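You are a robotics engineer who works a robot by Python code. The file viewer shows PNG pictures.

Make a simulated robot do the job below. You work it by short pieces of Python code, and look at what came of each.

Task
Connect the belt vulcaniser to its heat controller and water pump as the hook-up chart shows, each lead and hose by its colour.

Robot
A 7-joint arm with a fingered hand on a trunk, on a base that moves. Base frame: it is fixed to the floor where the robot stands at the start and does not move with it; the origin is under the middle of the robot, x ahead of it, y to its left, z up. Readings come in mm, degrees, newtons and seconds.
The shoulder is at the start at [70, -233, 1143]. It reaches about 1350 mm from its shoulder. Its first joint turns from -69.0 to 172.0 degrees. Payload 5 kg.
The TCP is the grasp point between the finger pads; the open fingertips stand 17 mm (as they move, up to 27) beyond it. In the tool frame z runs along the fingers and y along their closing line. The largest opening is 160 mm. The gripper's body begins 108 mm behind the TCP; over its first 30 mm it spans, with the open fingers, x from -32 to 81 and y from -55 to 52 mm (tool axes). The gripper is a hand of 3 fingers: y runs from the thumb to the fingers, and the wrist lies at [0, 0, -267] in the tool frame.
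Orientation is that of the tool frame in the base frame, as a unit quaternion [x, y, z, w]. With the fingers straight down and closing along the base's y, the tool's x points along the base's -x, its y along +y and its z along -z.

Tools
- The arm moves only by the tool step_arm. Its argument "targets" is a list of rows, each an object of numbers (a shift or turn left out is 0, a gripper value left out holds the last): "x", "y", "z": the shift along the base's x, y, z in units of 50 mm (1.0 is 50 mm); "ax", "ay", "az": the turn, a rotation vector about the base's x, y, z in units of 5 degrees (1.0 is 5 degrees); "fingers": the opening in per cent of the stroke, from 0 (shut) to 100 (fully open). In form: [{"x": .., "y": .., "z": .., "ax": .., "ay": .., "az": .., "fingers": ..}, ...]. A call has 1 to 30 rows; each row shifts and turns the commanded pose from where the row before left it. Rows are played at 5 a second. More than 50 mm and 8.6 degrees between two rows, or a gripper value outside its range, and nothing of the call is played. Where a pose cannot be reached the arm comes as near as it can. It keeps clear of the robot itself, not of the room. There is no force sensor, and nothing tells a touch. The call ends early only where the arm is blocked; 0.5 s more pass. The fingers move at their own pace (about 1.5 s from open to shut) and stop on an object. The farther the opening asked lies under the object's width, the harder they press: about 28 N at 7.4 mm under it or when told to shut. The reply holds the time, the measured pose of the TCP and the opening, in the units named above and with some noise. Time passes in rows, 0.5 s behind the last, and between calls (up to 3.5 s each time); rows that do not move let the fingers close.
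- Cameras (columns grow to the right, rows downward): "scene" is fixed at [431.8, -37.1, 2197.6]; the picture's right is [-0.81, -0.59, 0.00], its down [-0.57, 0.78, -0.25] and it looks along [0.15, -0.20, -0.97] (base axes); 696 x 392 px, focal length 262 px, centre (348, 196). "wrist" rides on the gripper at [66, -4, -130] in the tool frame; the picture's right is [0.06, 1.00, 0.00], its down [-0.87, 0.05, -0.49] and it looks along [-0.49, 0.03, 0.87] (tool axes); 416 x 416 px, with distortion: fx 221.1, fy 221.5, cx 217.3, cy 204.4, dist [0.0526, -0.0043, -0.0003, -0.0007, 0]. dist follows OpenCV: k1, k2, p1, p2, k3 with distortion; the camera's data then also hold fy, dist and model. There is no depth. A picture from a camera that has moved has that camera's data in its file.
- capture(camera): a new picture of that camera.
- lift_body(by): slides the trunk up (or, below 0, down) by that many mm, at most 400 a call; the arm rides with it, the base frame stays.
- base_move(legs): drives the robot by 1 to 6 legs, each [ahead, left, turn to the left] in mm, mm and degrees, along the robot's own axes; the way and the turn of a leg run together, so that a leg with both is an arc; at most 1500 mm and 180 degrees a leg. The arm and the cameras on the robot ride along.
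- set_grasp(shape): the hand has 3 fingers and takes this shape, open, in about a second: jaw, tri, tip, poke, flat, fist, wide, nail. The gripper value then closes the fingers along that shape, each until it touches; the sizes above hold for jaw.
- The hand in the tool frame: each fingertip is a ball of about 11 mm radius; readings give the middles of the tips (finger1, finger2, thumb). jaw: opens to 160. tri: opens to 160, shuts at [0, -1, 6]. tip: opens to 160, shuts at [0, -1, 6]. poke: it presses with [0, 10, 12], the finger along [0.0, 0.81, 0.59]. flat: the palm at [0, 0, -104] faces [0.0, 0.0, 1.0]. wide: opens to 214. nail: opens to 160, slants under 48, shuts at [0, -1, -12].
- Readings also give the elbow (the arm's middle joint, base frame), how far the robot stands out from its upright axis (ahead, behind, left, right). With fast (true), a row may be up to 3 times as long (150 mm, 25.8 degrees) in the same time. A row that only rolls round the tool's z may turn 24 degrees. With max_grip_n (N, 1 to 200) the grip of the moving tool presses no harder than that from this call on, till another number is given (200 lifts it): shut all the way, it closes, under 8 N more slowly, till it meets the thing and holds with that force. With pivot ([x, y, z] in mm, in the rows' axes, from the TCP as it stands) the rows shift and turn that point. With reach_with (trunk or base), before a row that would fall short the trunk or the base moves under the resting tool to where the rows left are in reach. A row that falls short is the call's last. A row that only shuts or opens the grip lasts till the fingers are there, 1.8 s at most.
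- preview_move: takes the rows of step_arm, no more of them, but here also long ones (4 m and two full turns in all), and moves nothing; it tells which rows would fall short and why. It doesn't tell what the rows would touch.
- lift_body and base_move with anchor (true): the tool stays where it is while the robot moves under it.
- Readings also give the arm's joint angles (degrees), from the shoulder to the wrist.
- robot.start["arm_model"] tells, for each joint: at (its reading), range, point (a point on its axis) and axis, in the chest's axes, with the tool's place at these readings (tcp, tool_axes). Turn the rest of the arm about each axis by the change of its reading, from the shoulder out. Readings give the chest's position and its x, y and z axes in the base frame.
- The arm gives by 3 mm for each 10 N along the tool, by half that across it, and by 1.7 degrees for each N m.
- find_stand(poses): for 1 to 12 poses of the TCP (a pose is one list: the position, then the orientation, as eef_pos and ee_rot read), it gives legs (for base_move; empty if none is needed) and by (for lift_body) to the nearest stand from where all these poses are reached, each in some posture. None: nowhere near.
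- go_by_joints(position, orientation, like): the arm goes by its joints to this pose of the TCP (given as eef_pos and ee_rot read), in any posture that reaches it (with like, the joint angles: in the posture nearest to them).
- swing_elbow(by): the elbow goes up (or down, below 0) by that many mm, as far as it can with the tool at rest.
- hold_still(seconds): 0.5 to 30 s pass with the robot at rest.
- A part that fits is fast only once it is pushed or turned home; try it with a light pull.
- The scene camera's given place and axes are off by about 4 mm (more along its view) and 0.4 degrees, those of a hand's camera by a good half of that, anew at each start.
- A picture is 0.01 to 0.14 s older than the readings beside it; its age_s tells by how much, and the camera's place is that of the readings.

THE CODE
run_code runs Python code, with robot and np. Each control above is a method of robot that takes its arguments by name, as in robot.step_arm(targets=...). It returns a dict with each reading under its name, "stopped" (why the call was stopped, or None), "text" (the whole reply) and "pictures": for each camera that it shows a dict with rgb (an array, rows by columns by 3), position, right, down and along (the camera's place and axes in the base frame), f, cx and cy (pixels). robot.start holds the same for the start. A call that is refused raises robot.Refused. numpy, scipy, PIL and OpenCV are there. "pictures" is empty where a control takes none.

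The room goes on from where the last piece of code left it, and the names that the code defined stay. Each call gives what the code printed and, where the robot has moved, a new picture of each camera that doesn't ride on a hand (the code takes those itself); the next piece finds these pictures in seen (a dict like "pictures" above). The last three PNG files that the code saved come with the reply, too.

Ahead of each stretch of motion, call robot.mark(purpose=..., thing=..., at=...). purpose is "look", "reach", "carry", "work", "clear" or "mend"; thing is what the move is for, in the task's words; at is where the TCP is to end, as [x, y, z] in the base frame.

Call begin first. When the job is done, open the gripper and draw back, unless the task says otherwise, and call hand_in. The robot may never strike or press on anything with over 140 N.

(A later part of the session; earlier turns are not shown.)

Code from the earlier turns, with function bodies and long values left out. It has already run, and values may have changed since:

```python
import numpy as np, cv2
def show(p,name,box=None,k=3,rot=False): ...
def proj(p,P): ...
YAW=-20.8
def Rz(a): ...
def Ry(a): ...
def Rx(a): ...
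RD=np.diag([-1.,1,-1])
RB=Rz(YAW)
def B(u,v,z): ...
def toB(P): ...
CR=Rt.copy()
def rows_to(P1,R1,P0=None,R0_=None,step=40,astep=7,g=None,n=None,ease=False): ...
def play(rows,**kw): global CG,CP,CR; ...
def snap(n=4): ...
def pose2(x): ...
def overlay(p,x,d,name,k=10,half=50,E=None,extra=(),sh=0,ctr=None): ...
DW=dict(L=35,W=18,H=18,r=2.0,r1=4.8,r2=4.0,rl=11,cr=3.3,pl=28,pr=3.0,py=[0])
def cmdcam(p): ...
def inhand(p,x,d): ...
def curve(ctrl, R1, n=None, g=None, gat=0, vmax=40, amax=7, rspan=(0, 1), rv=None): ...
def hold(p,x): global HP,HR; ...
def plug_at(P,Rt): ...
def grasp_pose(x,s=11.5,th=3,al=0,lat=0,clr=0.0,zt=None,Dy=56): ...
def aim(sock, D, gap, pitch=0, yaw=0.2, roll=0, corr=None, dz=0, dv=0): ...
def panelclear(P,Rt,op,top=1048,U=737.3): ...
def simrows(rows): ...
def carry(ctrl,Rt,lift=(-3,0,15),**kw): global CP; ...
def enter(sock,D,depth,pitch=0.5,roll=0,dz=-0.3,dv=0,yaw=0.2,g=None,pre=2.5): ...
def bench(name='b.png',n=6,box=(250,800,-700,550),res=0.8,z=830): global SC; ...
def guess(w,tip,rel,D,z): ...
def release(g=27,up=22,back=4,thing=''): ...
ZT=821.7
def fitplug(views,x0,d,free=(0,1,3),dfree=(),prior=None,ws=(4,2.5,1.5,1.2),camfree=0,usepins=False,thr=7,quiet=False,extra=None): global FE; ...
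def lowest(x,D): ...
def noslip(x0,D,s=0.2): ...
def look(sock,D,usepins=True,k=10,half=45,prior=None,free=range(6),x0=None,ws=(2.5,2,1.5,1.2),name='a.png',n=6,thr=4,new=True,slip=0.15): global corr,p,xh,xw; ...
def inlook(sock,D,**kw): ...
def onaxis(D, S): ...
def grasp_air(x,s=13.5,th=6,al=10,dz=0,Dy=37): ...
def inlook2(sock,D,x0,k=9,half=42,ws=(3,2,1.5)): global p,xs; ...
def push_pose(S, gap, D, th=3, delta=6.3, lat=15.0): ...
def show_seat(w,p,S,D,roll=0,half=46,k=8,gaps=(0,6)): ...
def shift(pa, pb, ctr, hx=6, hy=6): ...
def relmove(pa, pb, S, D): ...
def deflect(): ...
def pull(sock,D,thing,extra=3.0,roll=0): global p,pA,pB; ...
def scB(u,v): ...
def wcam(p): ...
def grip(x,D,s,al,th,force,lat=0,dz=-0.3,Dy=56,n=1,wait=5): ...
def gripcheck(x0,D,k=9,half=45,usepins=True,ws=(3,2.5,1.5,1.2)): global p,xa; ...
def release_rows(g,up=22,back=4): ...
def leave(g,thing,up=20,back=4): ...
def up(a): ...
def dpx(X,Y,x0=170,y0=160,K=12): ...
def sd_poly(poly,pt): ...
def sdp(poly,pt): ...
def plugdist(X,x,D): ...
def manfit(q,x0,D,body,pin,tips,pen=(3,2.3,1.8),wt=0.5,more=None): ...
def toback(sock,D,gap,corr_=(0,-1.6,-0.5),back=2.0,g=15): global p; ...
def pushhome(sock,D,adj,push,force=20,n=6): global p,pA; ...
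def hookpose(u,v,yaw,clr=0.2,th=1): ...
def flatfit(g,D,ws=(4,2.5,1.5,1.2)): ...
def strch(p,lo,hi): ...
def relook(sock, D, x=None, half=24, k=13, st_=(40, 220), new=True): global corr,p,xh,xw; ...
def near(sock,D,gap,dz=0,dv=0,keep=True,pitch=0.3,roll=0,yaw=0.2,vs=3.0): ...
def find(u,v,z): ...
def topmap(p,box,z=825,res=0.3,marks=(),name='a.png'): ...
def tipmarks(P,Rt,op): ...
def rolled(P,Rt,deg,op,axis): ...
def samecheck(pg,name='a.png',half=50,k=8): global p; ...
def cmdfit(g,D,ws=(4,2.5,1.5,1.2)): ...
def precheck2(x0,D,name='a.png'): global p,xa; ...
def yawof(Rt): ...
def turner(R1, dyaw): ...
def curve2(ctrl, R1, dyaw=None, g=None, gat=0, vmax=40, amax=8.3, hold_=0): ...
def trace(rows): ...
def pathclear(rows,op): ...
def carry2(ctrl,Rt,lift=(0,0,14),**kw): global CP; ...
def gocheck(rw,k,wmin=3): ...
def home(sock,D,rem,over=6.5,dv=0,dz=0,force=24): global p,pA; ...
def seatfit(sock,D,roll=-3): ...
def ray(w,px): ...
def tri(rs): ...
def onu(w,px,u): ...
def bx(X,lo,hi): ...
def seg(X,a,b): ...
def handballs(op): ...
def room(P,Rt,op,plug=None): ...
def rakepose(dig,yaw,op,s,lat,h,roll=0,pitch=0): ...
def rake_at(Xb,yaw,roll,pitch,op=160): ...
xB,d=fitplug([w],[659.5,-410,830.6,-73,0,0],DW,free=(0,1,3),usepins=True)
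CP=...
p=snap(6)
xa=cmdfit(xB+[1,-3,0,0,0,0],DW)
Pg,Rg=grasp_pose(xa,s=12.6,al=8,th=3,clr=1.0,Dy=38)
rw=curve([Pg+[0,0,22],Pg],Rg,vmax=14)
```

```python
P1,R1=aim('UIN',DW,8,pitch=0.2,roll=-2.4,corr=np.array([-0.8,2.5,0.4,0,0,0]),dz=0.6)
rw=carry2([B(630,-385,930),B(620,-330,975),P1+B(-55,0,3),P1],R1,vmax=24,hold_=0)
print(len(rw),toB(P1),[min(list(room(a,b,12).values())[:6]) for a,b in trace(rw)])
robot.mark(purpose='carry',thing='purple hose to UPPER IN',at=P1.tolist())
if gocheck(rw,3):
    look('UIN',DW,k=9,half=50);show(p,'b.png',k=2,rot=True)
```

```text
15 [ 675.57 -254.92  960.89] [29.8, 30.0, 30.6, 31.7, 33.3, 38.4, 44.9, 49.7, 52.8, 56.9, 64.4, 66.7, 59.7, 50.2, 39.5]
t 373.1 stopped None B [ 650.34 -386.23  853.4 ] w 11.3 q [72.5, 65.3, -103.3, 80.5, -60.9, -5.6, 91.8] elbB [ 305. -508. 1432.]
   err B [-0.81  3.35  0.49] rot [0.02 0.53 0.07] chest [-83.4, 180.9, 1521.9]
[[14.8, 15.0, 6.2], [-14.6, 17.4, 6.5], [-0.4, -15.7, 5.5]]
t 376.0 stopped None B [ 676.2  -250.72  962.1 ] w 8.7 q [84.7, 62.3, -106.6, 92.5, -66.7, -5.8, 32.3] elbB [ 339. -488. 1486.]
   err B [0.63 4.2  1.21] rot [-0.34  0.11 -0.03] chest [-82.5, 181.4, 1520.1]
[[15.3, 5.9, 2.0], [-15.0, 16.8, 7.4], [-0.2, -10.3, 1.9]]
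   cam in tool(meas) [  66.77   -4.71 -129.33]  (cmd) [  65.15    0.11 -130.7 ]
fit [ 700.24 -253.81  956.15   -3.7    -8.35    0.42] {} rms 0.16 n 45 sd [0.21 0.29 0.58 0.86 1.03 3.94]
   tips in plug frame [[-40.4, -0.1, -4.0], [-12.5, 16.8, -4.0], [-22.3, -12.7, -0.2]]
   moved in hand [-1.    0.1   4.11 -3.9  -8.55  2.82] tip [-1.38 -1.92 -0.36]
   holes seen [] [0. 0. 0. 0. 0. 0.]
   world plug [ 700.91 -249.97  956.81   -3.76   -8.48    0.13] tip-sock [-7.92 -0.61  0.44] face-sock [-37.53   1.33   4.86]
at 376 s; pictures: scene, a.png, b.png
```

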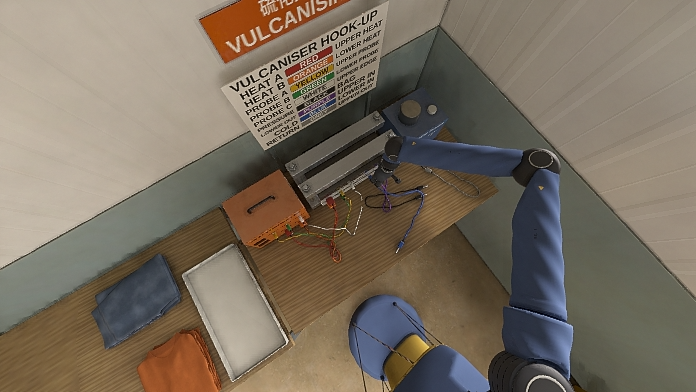

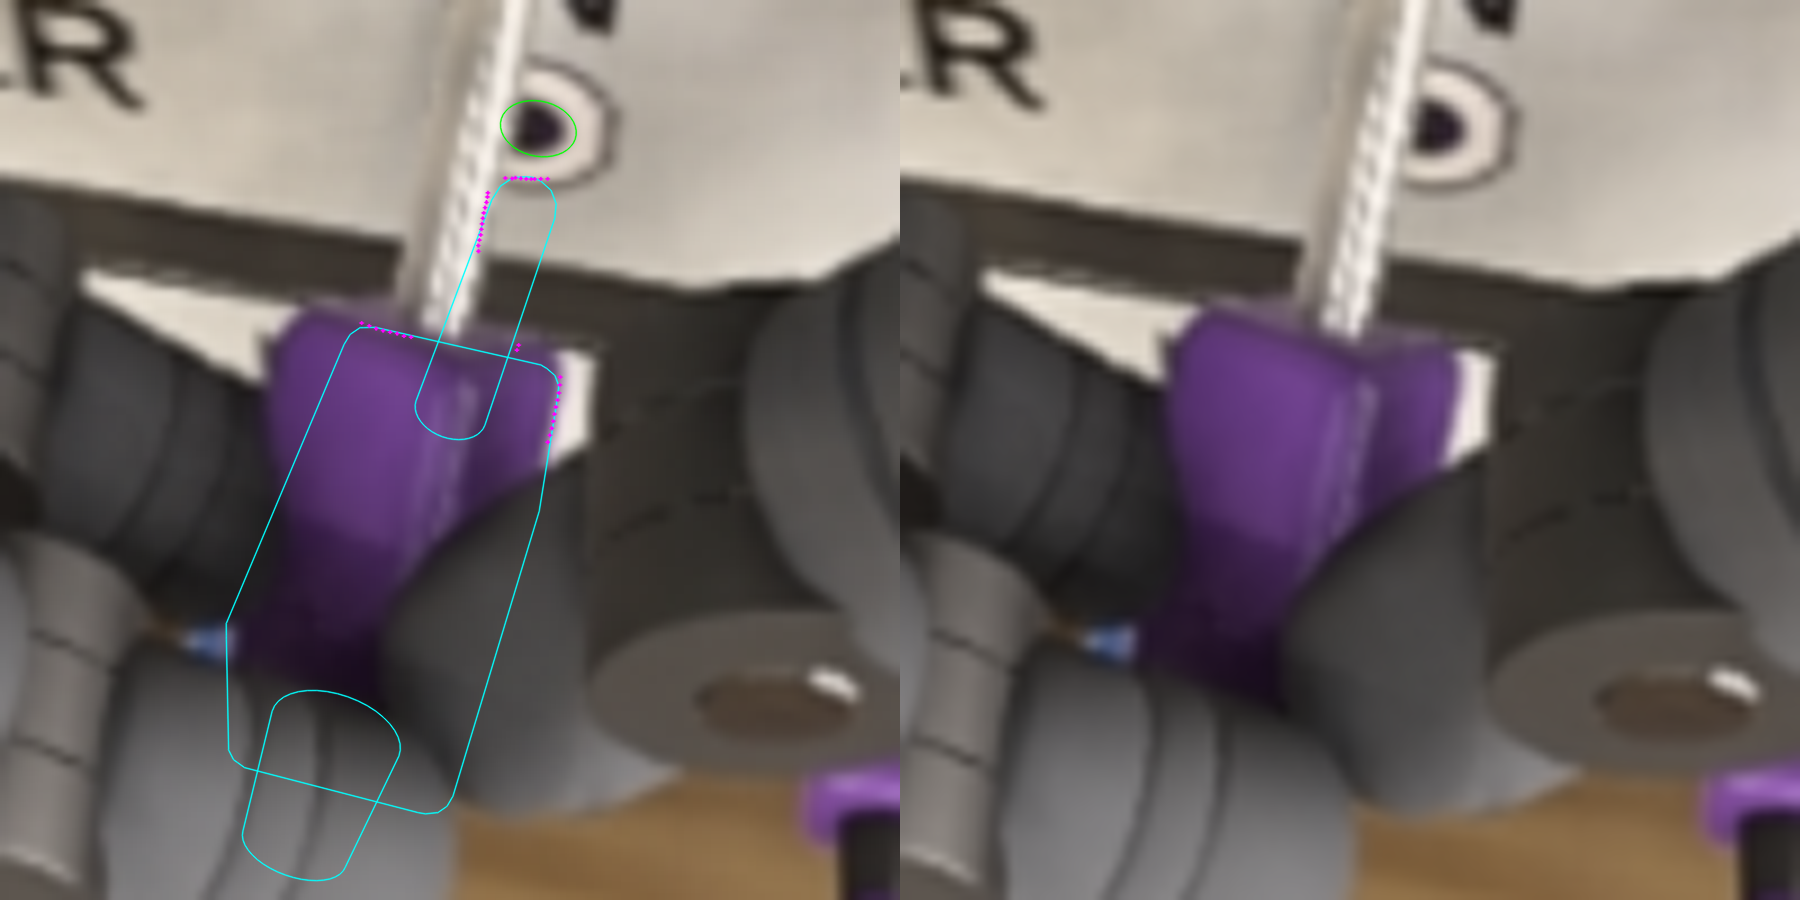

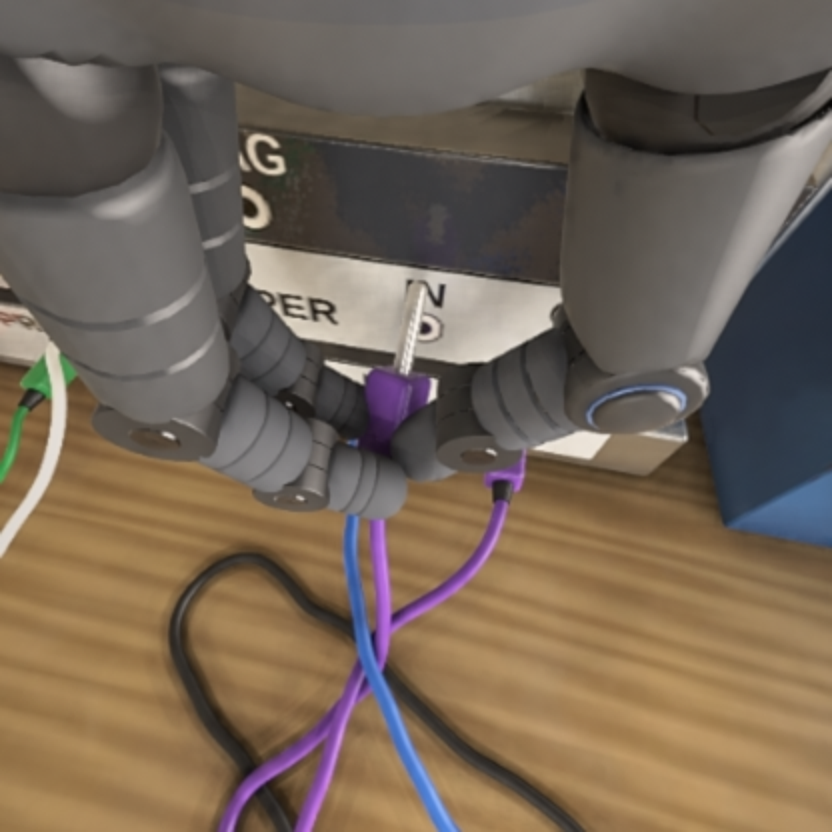

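```python
q=cmdcam(p);best=[]
xp=plug_at(p['cp'],p['cr']);t0,R0_=pose2(xp);piv=t0+R0_@[-18,0,2]
for pit in (25,35,45,55):
    for rol in (-35,-20):
        Rm=Rz(YAW+0)@Ry(-pit)@Rx(rol);x0=np.r_[toB(piv+Rm@[16,0,0]),0,pit,rol]
        try:
            x,d=fitplug([q],x0,DW,free=range(6),usepins=True,ws=(5,3,2,1.3),quiet=True)
            tp=np.array(p['r']['fingertips'])@p['cr'].T+p['cp']
            print(pit,rol,x.round(1),sum(len(e[1]) for e in FE[0][0]),[round(min(plugdist(X,x,DW)),1) for X in tp]);best.append((sum(len(e[1]) for e in FE[0][0]),x,FE[0][0]))
        except Exception as e: print(e)
best.sort(key=lambda b:-b[0]);xt=best[0][1]
overlay(q,xt,DW,'a.png',8,60,best[0][2],ctr=proj(q,pose2(xt)[0])[0]);inhand(p,xt,DW)
```

```text
25 -35 [ 696.7 -254.   965.5    0.5   10.7    0.1] 83 [np.float64(-1.2), np.float64(9.5), np.float64(2.1)]
25 -20 [ 697.3 -253.9  964.4    0.9   10.2    0.2] 80 [np.float64(-1.0), np.float64(9.3), np.float64(2.1)]
35 -35 [ 691.7 -254.7  968.5  -25.1   76.8  -37.4] 65 [np.float64(18.0), np.float64(6.4), np.float64(7.4)]
35 -20 [ 680.6 -255.8  984.6   -2.     3.    -5.8] 77 [np.float64(16.1), np.float64(26.2), np.float64(17.4)]
45 -35 [ 712.3 -252.7  950.2    6.5   35.   -45. ] 69 [np.float64(26.6), np.float64(15.9), np.float64(18.3)]
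45 -20 [ 712.4 -252.7  949.8    6.7   31.5  -51.1] 73 [np.float64(25.1), np.float64(15.8), np.float64(17.7)]
55 -35 [ 707.3 -253.7  954.1    9.1   60.5  -73.8] 63 [np.float64(32.6), np.float64(14.7), np.float64(21.7)]
55 -20 [ 720.  -251.1  941.     4.1   38.5  -12. ] 80 [np.float64(42.1), np.float64(23.7), np.float64(31.8)]
   tips in plug frame [[-37.7, 3.1, -0.5], [-10.0, 17.9, -9.7], [-20.3, -10.9, -2.7]]
at 376 s; pictures: a.png
```

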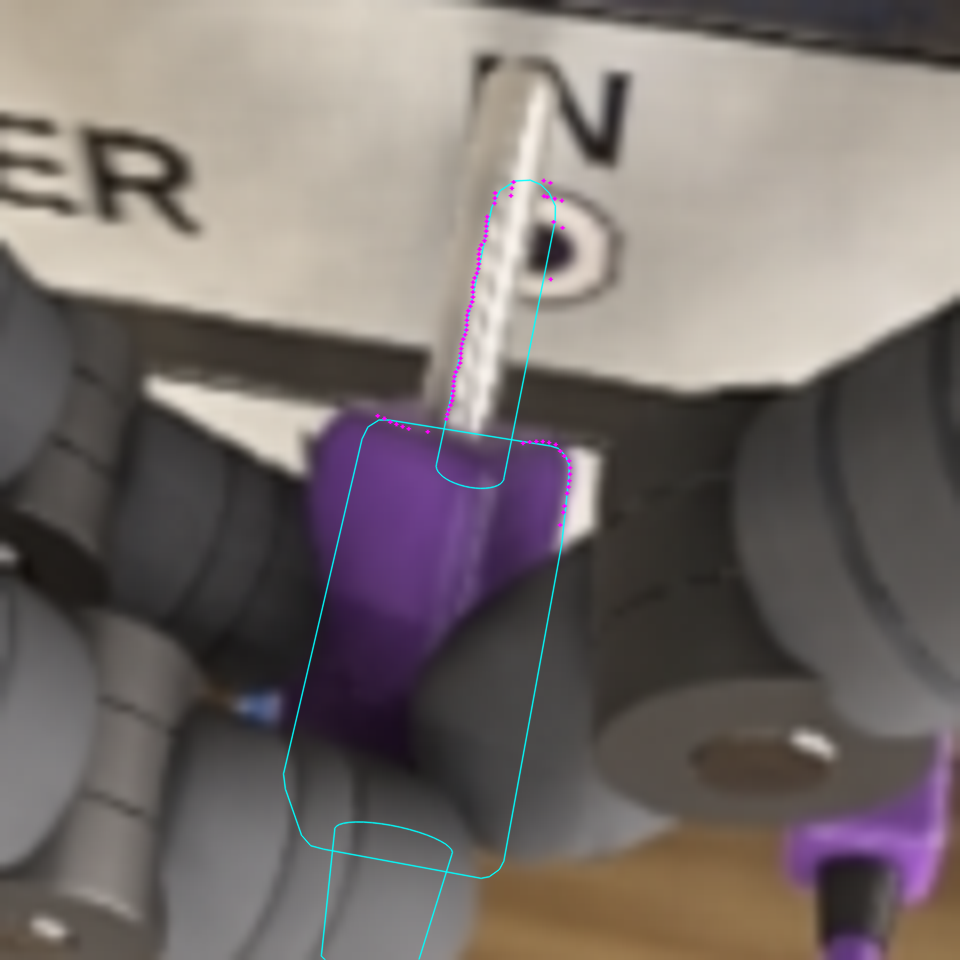

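```python
c=proj(q,pose2(xt)[0])[0];x0_,y0_=int(c[0]-60),int(c[1]-60)
cv_=lambda L:[np.array([x0_+120-X/8-0.5,y0_+120-Y/8-0.5]) for X,Y in L]
body=cv_([(345,408),(308,480),(312,530),(571,470),(565,520),(545,440),(400,410)]);pin=cv_([(517,57),(472,150),(447,280),(428,380),(546,130),(518,300),(499,410)])
tp=np.array(p['r']['fingertips'])@p['cr'].T+p['cp'];sol=[]
for pit in (30,45):
    for rol in (-35,-20):
        Rm=Rz(YAW+0)@Ry(-pit)@Rx(rol);x0=np.r_[toB(piv+Rm@[16,0,-3]),0,pit,rol]
        x,cost,fun,sd=manfit(q,x0,DW,body,pin,tp);print(x.round(1),round(cost,1),sd.round(1));sol.append((cost,x))
xt=min(sol,key=lambda s:s[0])[1];overlay(q,xt,DW,'a.png',7,60,None,ctr=c);inhand(p,xt,DW)
```

```text
[ 697.5 -252.5  970.7   -2.2   42.6  -14.6] 14.9 [0.7 0.1 0.7 0.8 1.8 2.6]
[ 697.5 -252.5  970.7   -2.1   42.6  -14.6] 14.9 [0.7 0.1 0.7 0.8 1.8 2.7]
[ 697.5 -252.5  970.7   -2.1   42.6  -14.6] 14.9 [0.7 0.1 0.7 0.8 1.8 2.7]
[ 697.5 -252.5  970.7   -2.1   42.6  -14.6] 14.9 [0.7 0.1 0.7 0.8 1.8 2.7]
   tips in plug frame [[-36.4, -4.2, 15.7], [-18.3, 16.9, -1.5], [-22.3, -14.1, 1.2]]
at 376 s; pictures: a.png
```

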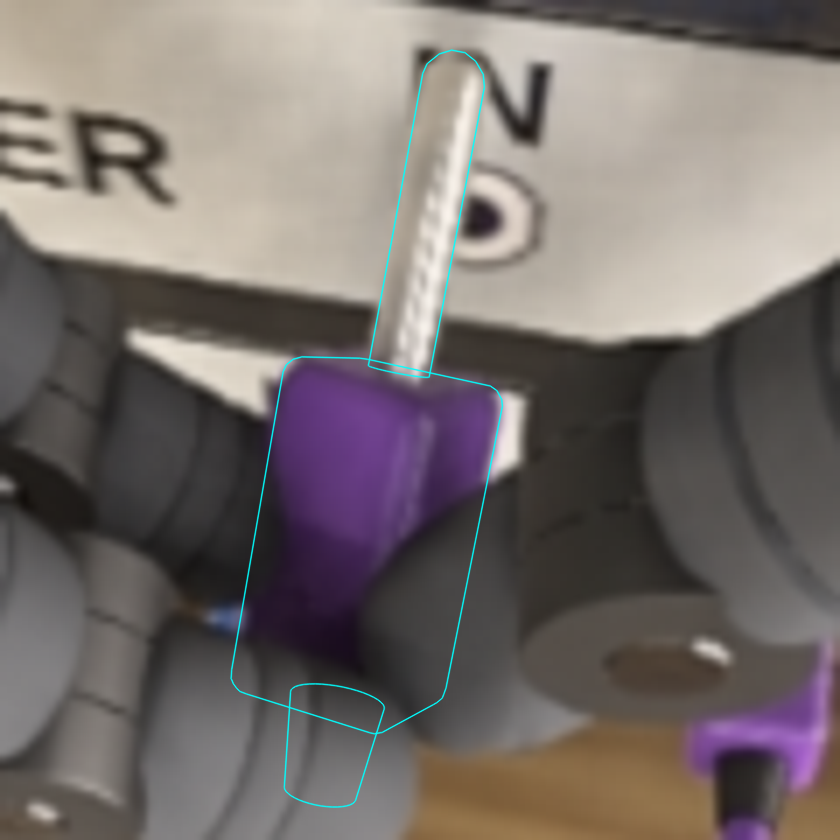

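```python
hold(p,xt)
def hand_with(yaw,th,roll=0): return RB@Rz(yaw)@Ry(-th)@Rx(roll)@RD
Rs=hand_with(-68,-29);Ps=B(636,-385,850)
xs_=plug_at(Ps,Rs);low=lowest(xs_,DW)
tips=np.array(p['r']['fingertips'])@Rs.T+Ps;low2=(tips[:,2]-[10.5,10.5,11.7]).min()
Ps[2]+=ZT+0.3-min(low,low2);xs_=plug_at(Ps,Rs);print(xs_.round(1),lowest(xs_,DW)-ZT,low2-low,toB(Ps))
rw=curve2([CP+B(-60,0,8),B(610,-340,975),Ps+B(0,0,90),Ps+B(0,0,12)],Rs,vmax=24,hold_=2)+rows_to(Ps,Rs,Ps+B(0,0,12),Rs,n=3)
for i,(a,b) in enumerate(trace(rw)):
    o=room(a,b,10);x_=plug_at(a,b);t_,Rm_=pose2(x_);print(i,toB(a).round(0),round(yawof(b)),min(o['platen'],o['beam'],o['rod']),o['pump'],o['seated'],o['hoseA'],o['bench'],toB(t_+Rm_@[30,0,0]).round(0))
print(robot.preview_move(targets=rw)['text'])
```

```text
[ 644.3 -407.4  842.9  -75.9   10.9  -19.7] 3.7389325984937614 -3.438932598493807 [ 636.   -385.    846.24]
0 [ 667. -256.  962.] 8 48.2 140.6 52.4 64.0 122.3 [ 711. -254.  992.]
1 [ 655. -259.  964.] 8 59.6 142.9 59.0 66.5 124.0 [ 699. -258.  994.]
2 [ 643. -268.  965.] 4 70.5 143.6 66.3 68.5 125.9 [ 688. -269.  994.]
3 [ 633. -282.  966.] -4 70.9 141.5 74.7 70.5 126.2 [ 679. -289.  992.]
4 [ 627. -299.  964.] -11 67.8 136.7 70.1 65.3 123.6 [ 673. -313.  988.]
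5 [ 624. -318.  959.] -19 61.4 127.7 66.0 59.5 118.2 [ 669. -338.  980.]
6 [ 624. -336.  951.] -26 52.6 110.7 63.7 56.2 109.5 [ 667. -363.  970.]
7 [ 626. -353.  940.] -34 42.4 94.9 62.1 55.8 97.4 [ 666. -385.  955.]
8 [ 629. -366.  926.] -41 34.9 73.5 58.2 55.8 82.4 [ 665. -404.  938.]
9 [ 632. -375.  910.] -49 35.0 49.1 58.8 51.2 65.9 [ 663. -418.  919.]
10 [ 634. -381.  894.] -56 38.9 31.2 54.9 48.8 49.4 [ 659. -427.  901.]
11 [ 635. -384.  879.] -64 42.4 25.0 54.9 48.7 34.3 [ 654. -433.  883.]
12 [ 636. -385.  867.] -68 43.4 25.3 56.4 49.9 21.8 [ 651. -436.  870.]
13 [ 636. -385.  858.] -68 43.4 25.1 56.8 50.9 12.9 [ 651. -436.  861.]
14 [ 636. -385.  854.] -68 43.4 25.1 56.8 51.4 8.9 [ 651. -436.  857.]
15 [ 636. -385.  850.] -68 43.4 25.1 56.3 51.9 4.9 [ 651. -436.  853.]
16 [ 636. -385.  846.] -68 43.4 25.1 56.0 52.6 0.9 [ 651. -436.  849.]
every row is in reach
fingertips at the last pose, as now bent (base frame): [[464.0, -569.0, 853.0], [476.0, -592.0, 834.0], [448.0, -582.0, 845.0]]
at 376 s; pictures: scene
```

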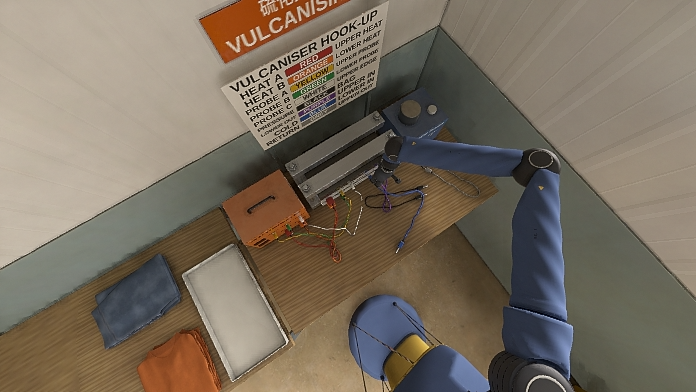

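```python
Rs=hand_with(-68,-26);Ps=B(636,-385,850)
xs_=plug_at(Ps,Rs);low=lowest(xs_,DW)
tips=np.array(p['r']['fingertips'])@Rs.T+Ps;low2=(tips[:,2]-[10.5,10.5,11.7]).min()
Ps[2]+=ZT+0.3-min(low,low2)
rw=curve2([CP+B(-60,0,8),B(610,-340,975),Ps+B(0,0,90),Ps+B(0,0,10)],Rs,vmax=24,hold_=2)
robot.mark(purpose='mend',thing='purple hose plug, tipped in the grip: lay it down to grip anew',at=Ps.tolist())
r=play(rw);print(r['fingertips'])
pg=p;samecheck(pg,'a.png',half=60,k=6)
```

```text
t 379.6 stopped None B [ 635.13 -381.95  855.5 ] w 8.0 q [66.5, 62.8, -97.3, 60.9, -65.8, 29.1, 77.0] elbB [ 313. -492. 1405.]
   err B [-0.87  3.05 -0.23] rot [ 0.07  0.28 -0.06] chest [-83.5, 180.3, 1523.1]
[[15.3, 5.9, 2.0], [-15.0, 16.8, 7.4], [-0.1, -10.0, 2.9]]
   cam in tool(meas) [  65.07   -4.08 -130.24]  (cmd) [  67.43   -3.15 -128.85]
at 380 s; pictures: scene, a.png
```

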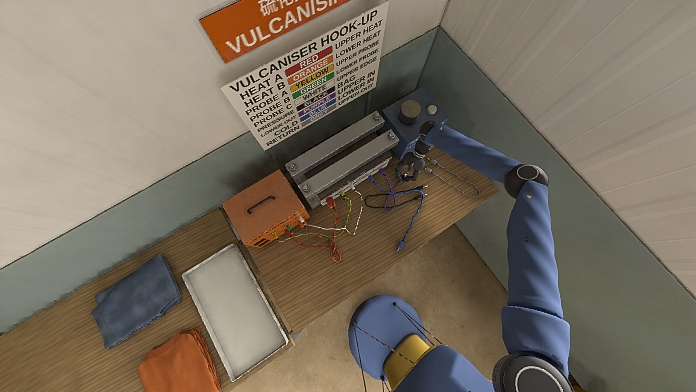

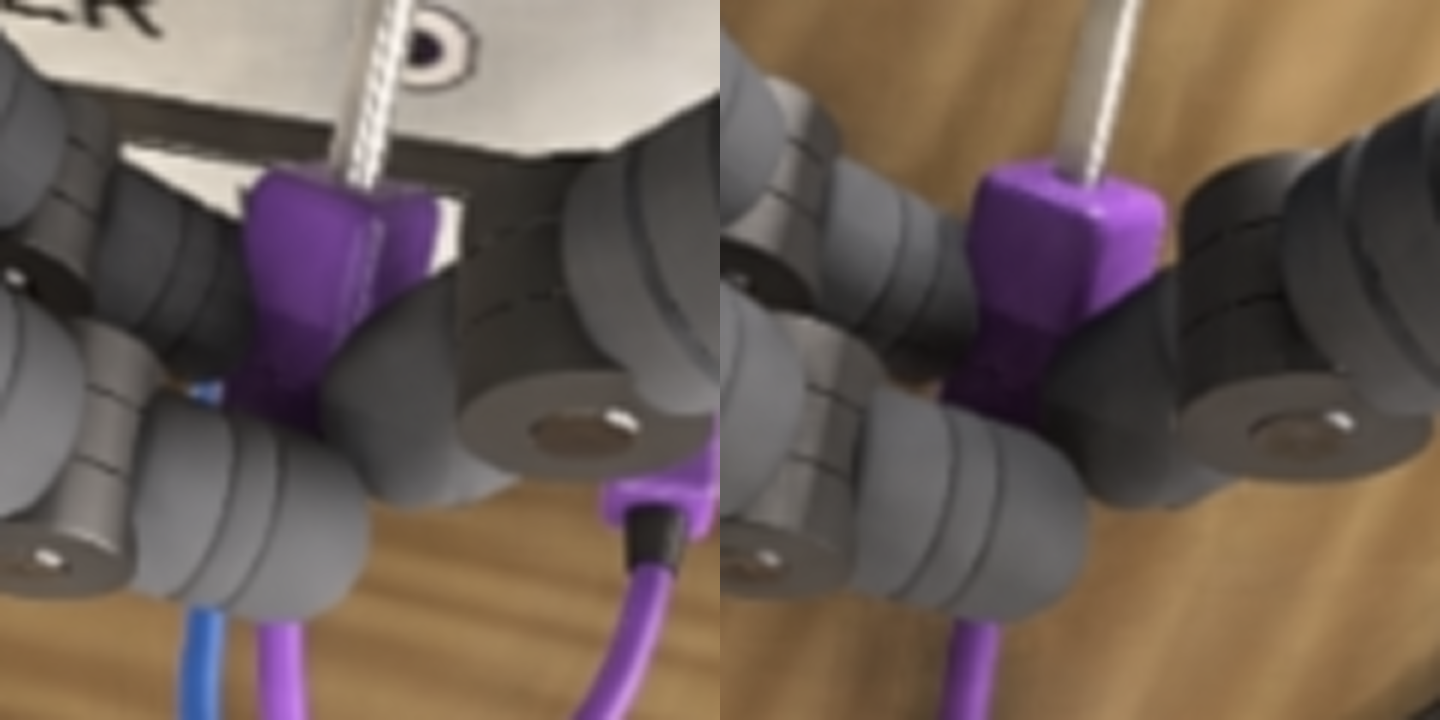

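```python
Ru=hand_with(-70,3)
r=play(rows_to(CP+[0,0,-9.3],CR,n=3)+[dict(fingers=18),{},{}])
r=play(curve([CP+[0,0,22],B(636,-385,868)],Ru,vmax=10,amax=7,rspan=(0.1,1)))
p=snap(6);show(p,'b.png',k=3,rot=True)
```

```text
t 382.0 stopped None B [ 635.67 -381.96  847.4 ] w 28.5 q [65.8, 62.3, -97.2, 60.2, -65.3, 29.2, 76.9] elbB [ 314. -492. 1398.]
   err B [-0.33  3.04  0.97] rot [-0.    0.19 -0.16] chest [-83.5, 180.2, 1523.1]
t 383.6 stopped None B [ 634.73 -381.47  869.2 ] w 28.6 q [70.4, 67.6, -98.9, 84.5, -62.8, -8.0, 97.0] elbB [ 284. -525. 1437.]
   err B [-1.27  3.53  1.2 ] rot [ 0.03  0.16 -0.01] chest [-83.0, 181.6, 1522.7]
   cam in tool(meas) [  65.83   -4.34 -129.81]  (cmd) [  69.33   -4.   -131.31]
at 384 s; pictures: scene, b.png
```

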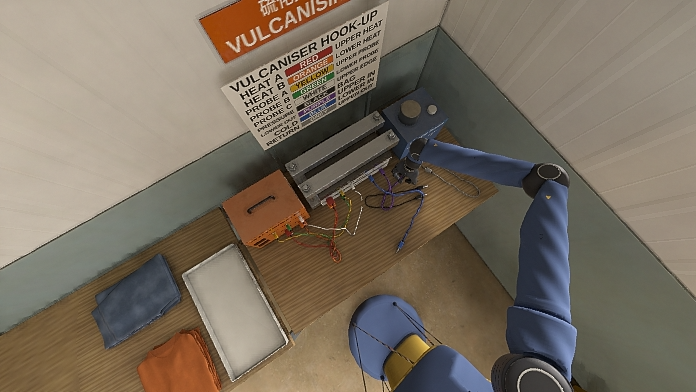

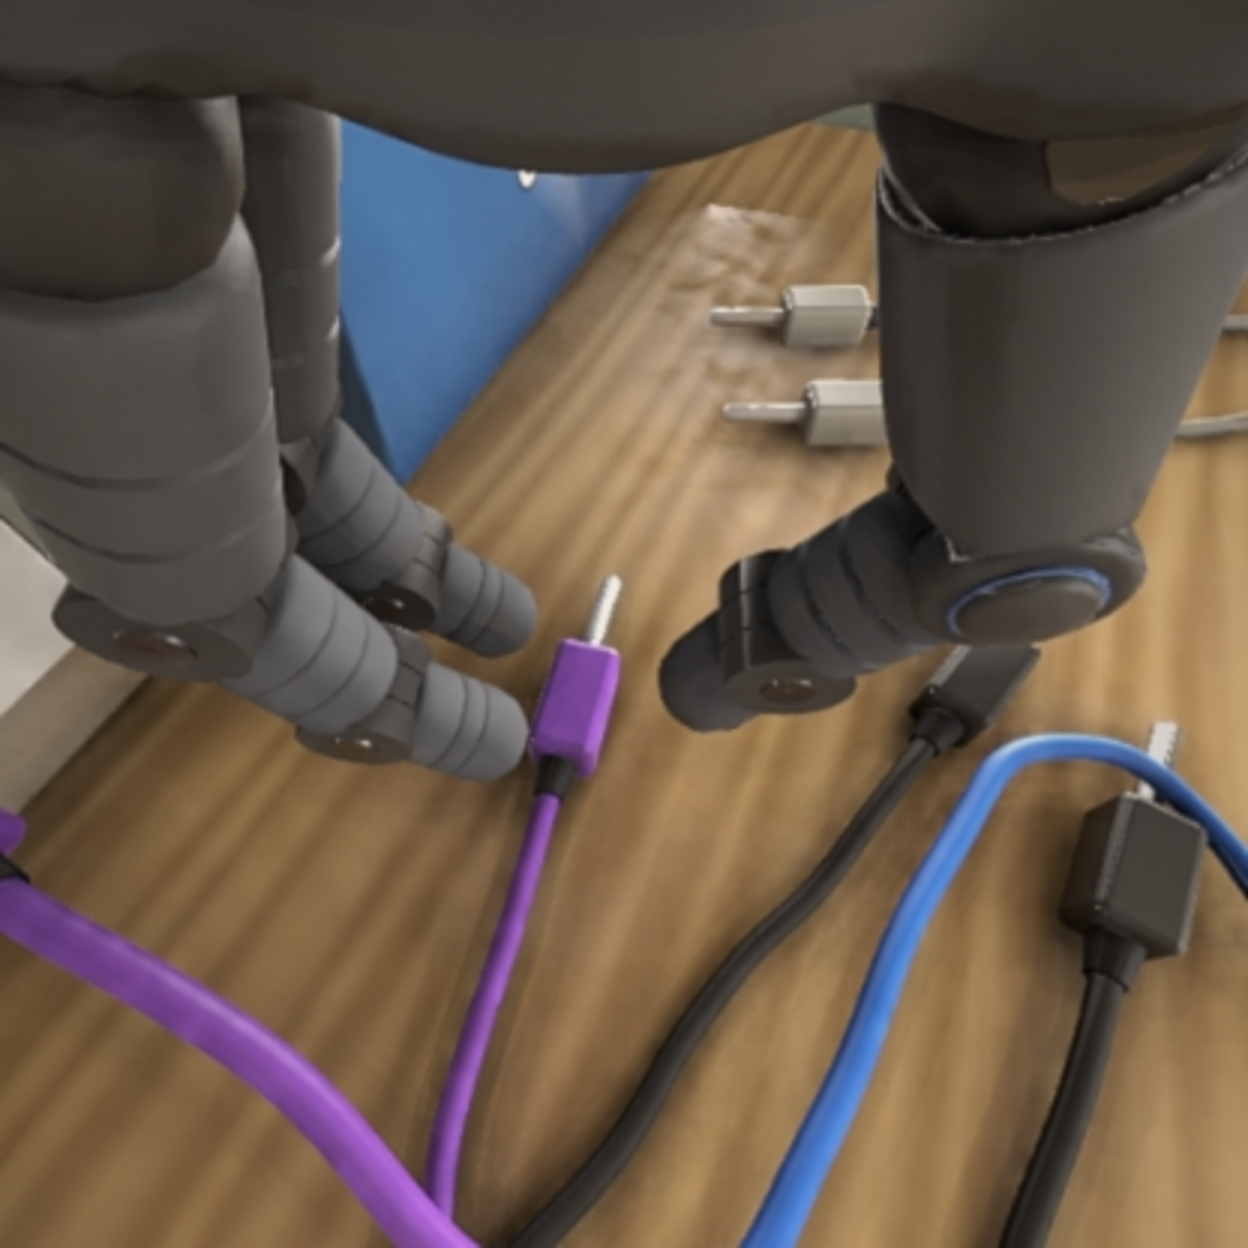

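```python
g=guess(cmdcam(p),(614,577),(548,795),DW,829.5)
xa=cmdfit(g,DW);inhand(p,xa,DW);overlay(cmdcam(p),xa,DW,'b.png',6,55,FE[0][0]);print(g,xa)
if np.linalg.norm(xa[:2]-g[:2])<2.5:
    Pg,Rg=grasp_pose(xa,s=4.2,al=1,th=1.5,clr=0.5,Dy=38)
    rw=curve([Pg+[0,0,22],Pg],Rg,g=16,vmax=12);r=play(rw)
    precheck2(xa,DW);print(xa)
```

```text
len 72.1
fit [ 646.53 -407.43  829.47  -79.97    0.      0.  ] {} rms 0.2 n 164 sd [0.07 0.12 0.22]
   tips in plug frame [[-42.7, 14.3, 31.9], [-13.1, 21.2, 33.3], [-19.4, -32.9, 34.1]]
[ 646.83 -407.66  829.5   -80.94    0.      0.  ] [ 646.53 -407.43  829.47  -79.97    0.      0.  ]
t 384.8 stopped None B [ 642.29 -383.62  840.6 ] w 26.0 q [67.5, 65.7, -97.6, 80.0, -61.4, -5.9, 103.8] elbB [ 294. -512. 1416.]
   err B [-0.78  4.98  1.2 ] rot [-0.    0.43 -0.21] chest [-83.1, 181.2, 1523.3]
   cam in tool(meas) [  65.13   -5.61 -130.02]  (cmd) [  69.97   -4.24 -131.47]
fit [ 647.08 -408.86  829.36  -80.49    0.      0.  ] {} rms 0.27 n 195 sd [0.06 0.11 0.17]
   tips in plug frame [[-35.5, 22.1, 3.4], [-5.4, 23.4, 3.8], [-20.9, -25.6, 5.5]]
[ 647.08 -408.86  829.36  -80.49    0.      0.  ]
at 385 s; pictures: scene, b.png, a.png
```

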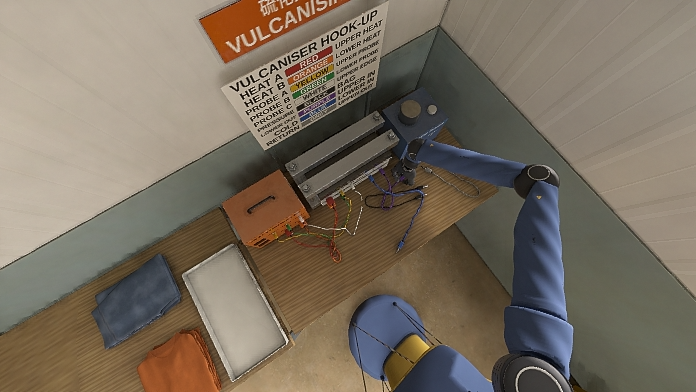

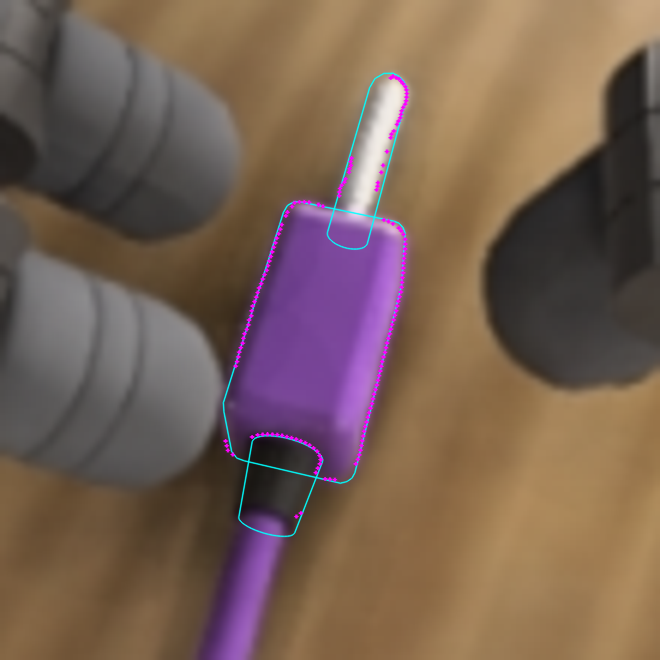

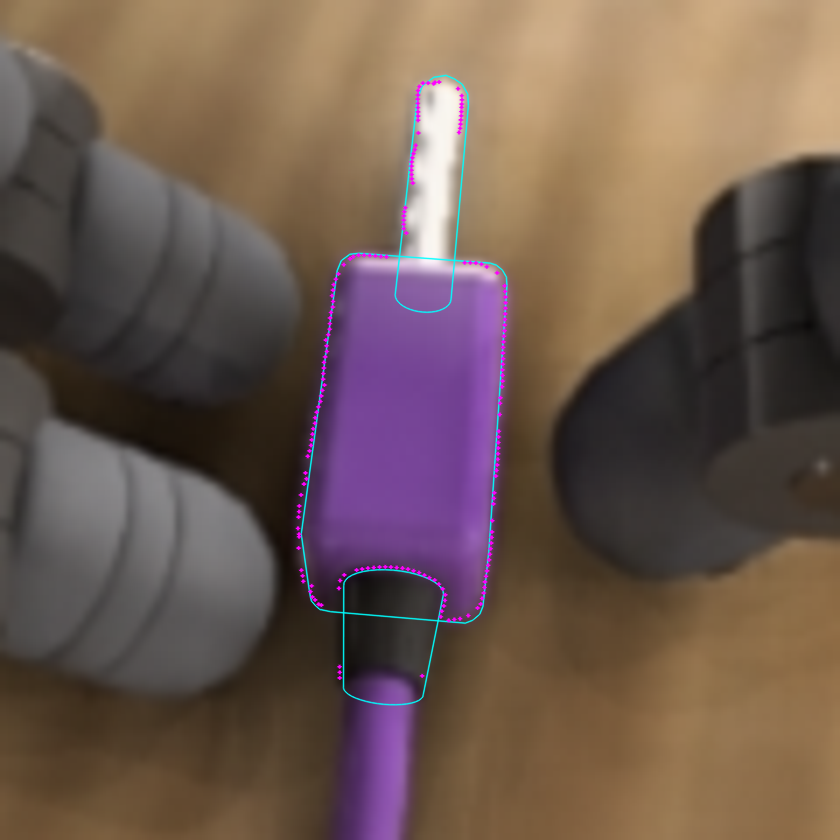

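```python
grip(xa,DW,s=4.2,al=1,th=1.5,force=16,dz=-2.3,Dy=38)
gripcheck(xa,DW);pg=p
```

```text
adjust [ 0.72 -1.41 -2.3 ] 0.5
t 386.5 stopped None B [ 642.06 -387.24  837.6 ] w 14.8 q [67.3, 65.6, -97.5, 79.6, -61.1, -5.6, 103.8] elbB [ 294. -511. 1417.]
   err B [-1.74  2.77  0.5 ] rot [ 0.2   0.31 -0.1 ] chest [-83.4, 181.3, 1523.2]
[[15.3, 18.3, 6.0], [-15.2, 18.3, 6.5], [-0.2, -17.1, 4.5]]
   cam in tool(meas) [  66.43   -3.81 -130.96]  (cmd) [  68.89   -4.29 -131.84]
fit [ 647.2  -408.6   829.3   -80.09   -1.26    0.05] {} rms 0.24 n 166 sd [0.09 0.24 0.3  0.17 0.53 0.82]
   tips in plug frame [[-34.2, 18.0, 0.6], [-3.8, 18.3, 1.6], [-18.5, -17.2, 2.9]]
at 387 s; pictures: scene, a.png
```

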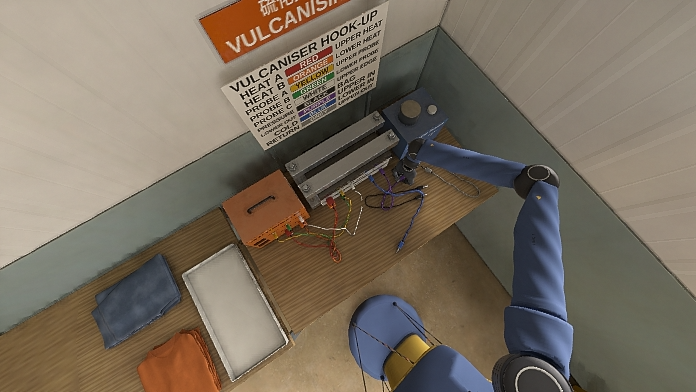

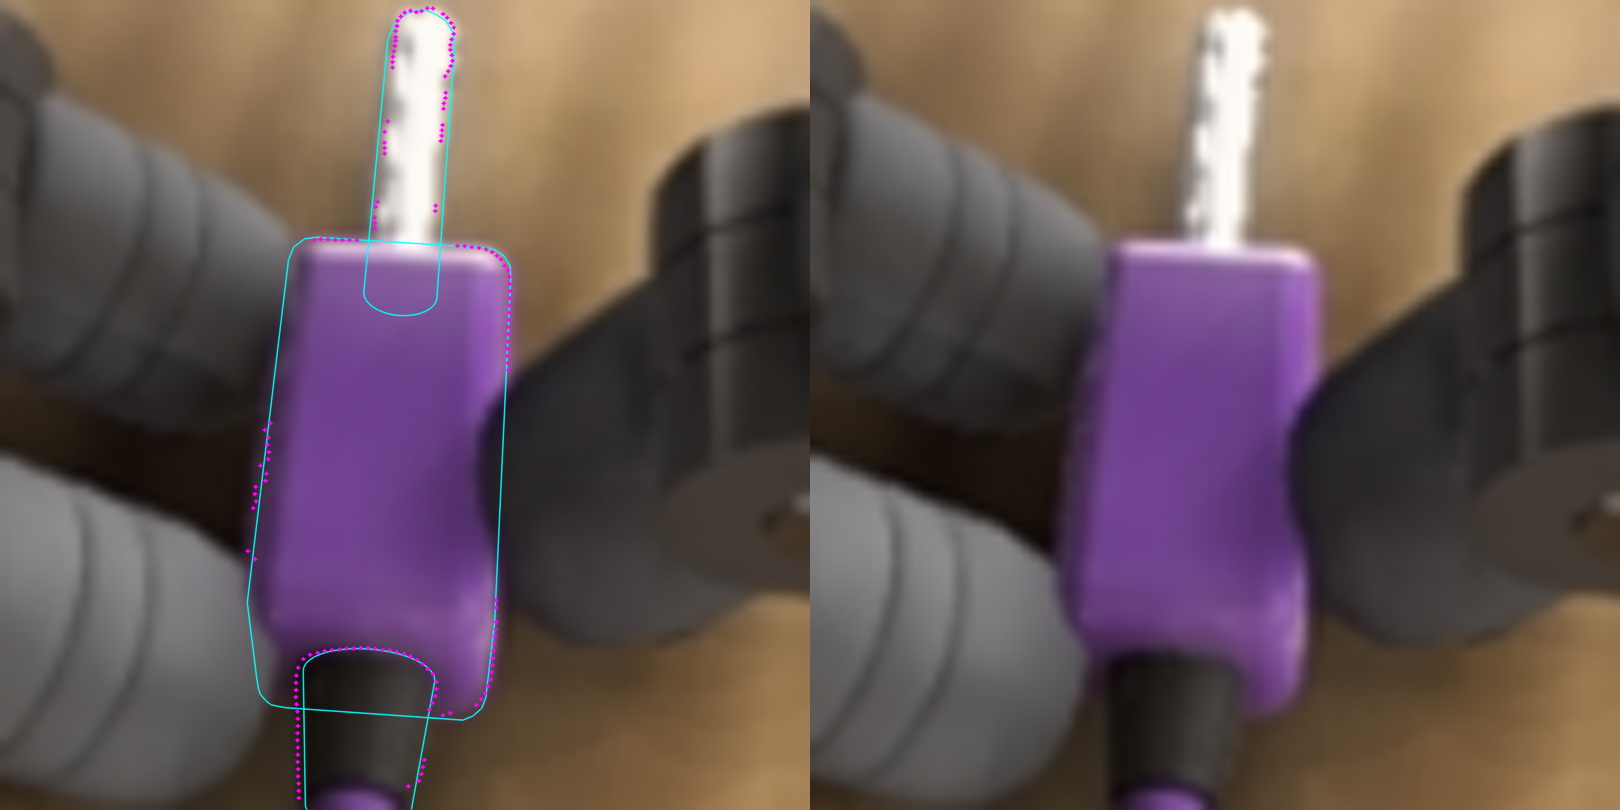

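```python
P1,R1=aim('UIN',DW,8,pitch=-0.6,roll=0,corr=np.array([0,3.0,0.5,0,0,0]),dz=0.6)
rw=carry2([B(635,-375,915),B(635,-320,962),P1+B(-40,0,1),P1],R1,vmax=17,hold_=0)
print(len(rw),toB(P1),[min(list(room(a,b,14).values())[:6]) for a,b in trace(rw)])
robot.mark(purpose='carry',thing='purple hose to UPPER IN',at=P1.tolist())
if gocheck(rw,3):
    look('UIN',DW,k=9,half=50);show(p,'b.png',k=2,rot=True)
```

```text
19 [ 681.45 -254.63  959.95] [34.7, 34.7, 34.7, 35.9, 37.7, 35.6, 33.3, 33.1, 32.5, 34.0, 39.1, 41.7, 47.3, 48.9, 48.5, 46.5, 43.3, 37.5, 30.5]
t 387.5 stopped None B [ 644.21 -387.28  852.5 ] w 14.7 q [68.1, 66.3, -96.9, 80.5, -62.5, -5.8, 104.0] elbB [ 293. -517. 1423.]
   err B [0.42 2.73 1.4 ] rot [ 0.14  0.21 -0.1 ] chest [-83.4, 181.2, 1523.2]
[[15.3, 18.3, 6.0], [-15.2, 18.3, 6.5], [-0.2, -17.1, 4.5]]
t 391.1 stopped None B [ 680.46 -251.77  960.8 ] w 13.8 q [81.2, 61.7, -101.8, 90.4, -69.3, -6.0, 38.3] elbB [ 344. -482. 1472.]
   err B [-1.    2.85  0.85] rot [-0.32  0.45 -0.17] chest [-81.4, 181.4, 1524.9]
[[14.6, 14.8, 5.8], [-15.1, 16.7, 5.6], [-0.2, -17.1, 4.5]]
   cam in tool(meas) [  66.23   -3.93 -129.6 ]  (cmd) [  66.13   -0.15 -131.03]
fit [ 701.06 -255.06  954.27   -2.6     7.86   -4.53] {} rms 0.25 n 149 sd [0.16 0.08 0.28 0.21 0.67 0.97]
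   tips in plug frame [[-34.6, 13.1, 5.1], [-5.2, 17.0, 2.7], [-17.9, -17.7, 2.3]]
   moved in hand [ 0.62 -0.65  1.9  -2.8   8.46 -4.53] tip [ 0.31 -2.1   6.32]
   holes seen [] [0. 0. 0. 0. 0. 0.]
   world plug [ 700.35 -252.3   954.66   -2.7     7.42   -4.84] tip-sock [-8.37 -2.4   6.59] face-sock [-38.09  -1.     2.71]
at 392 s; pictures: scene, a.png, b.png
```

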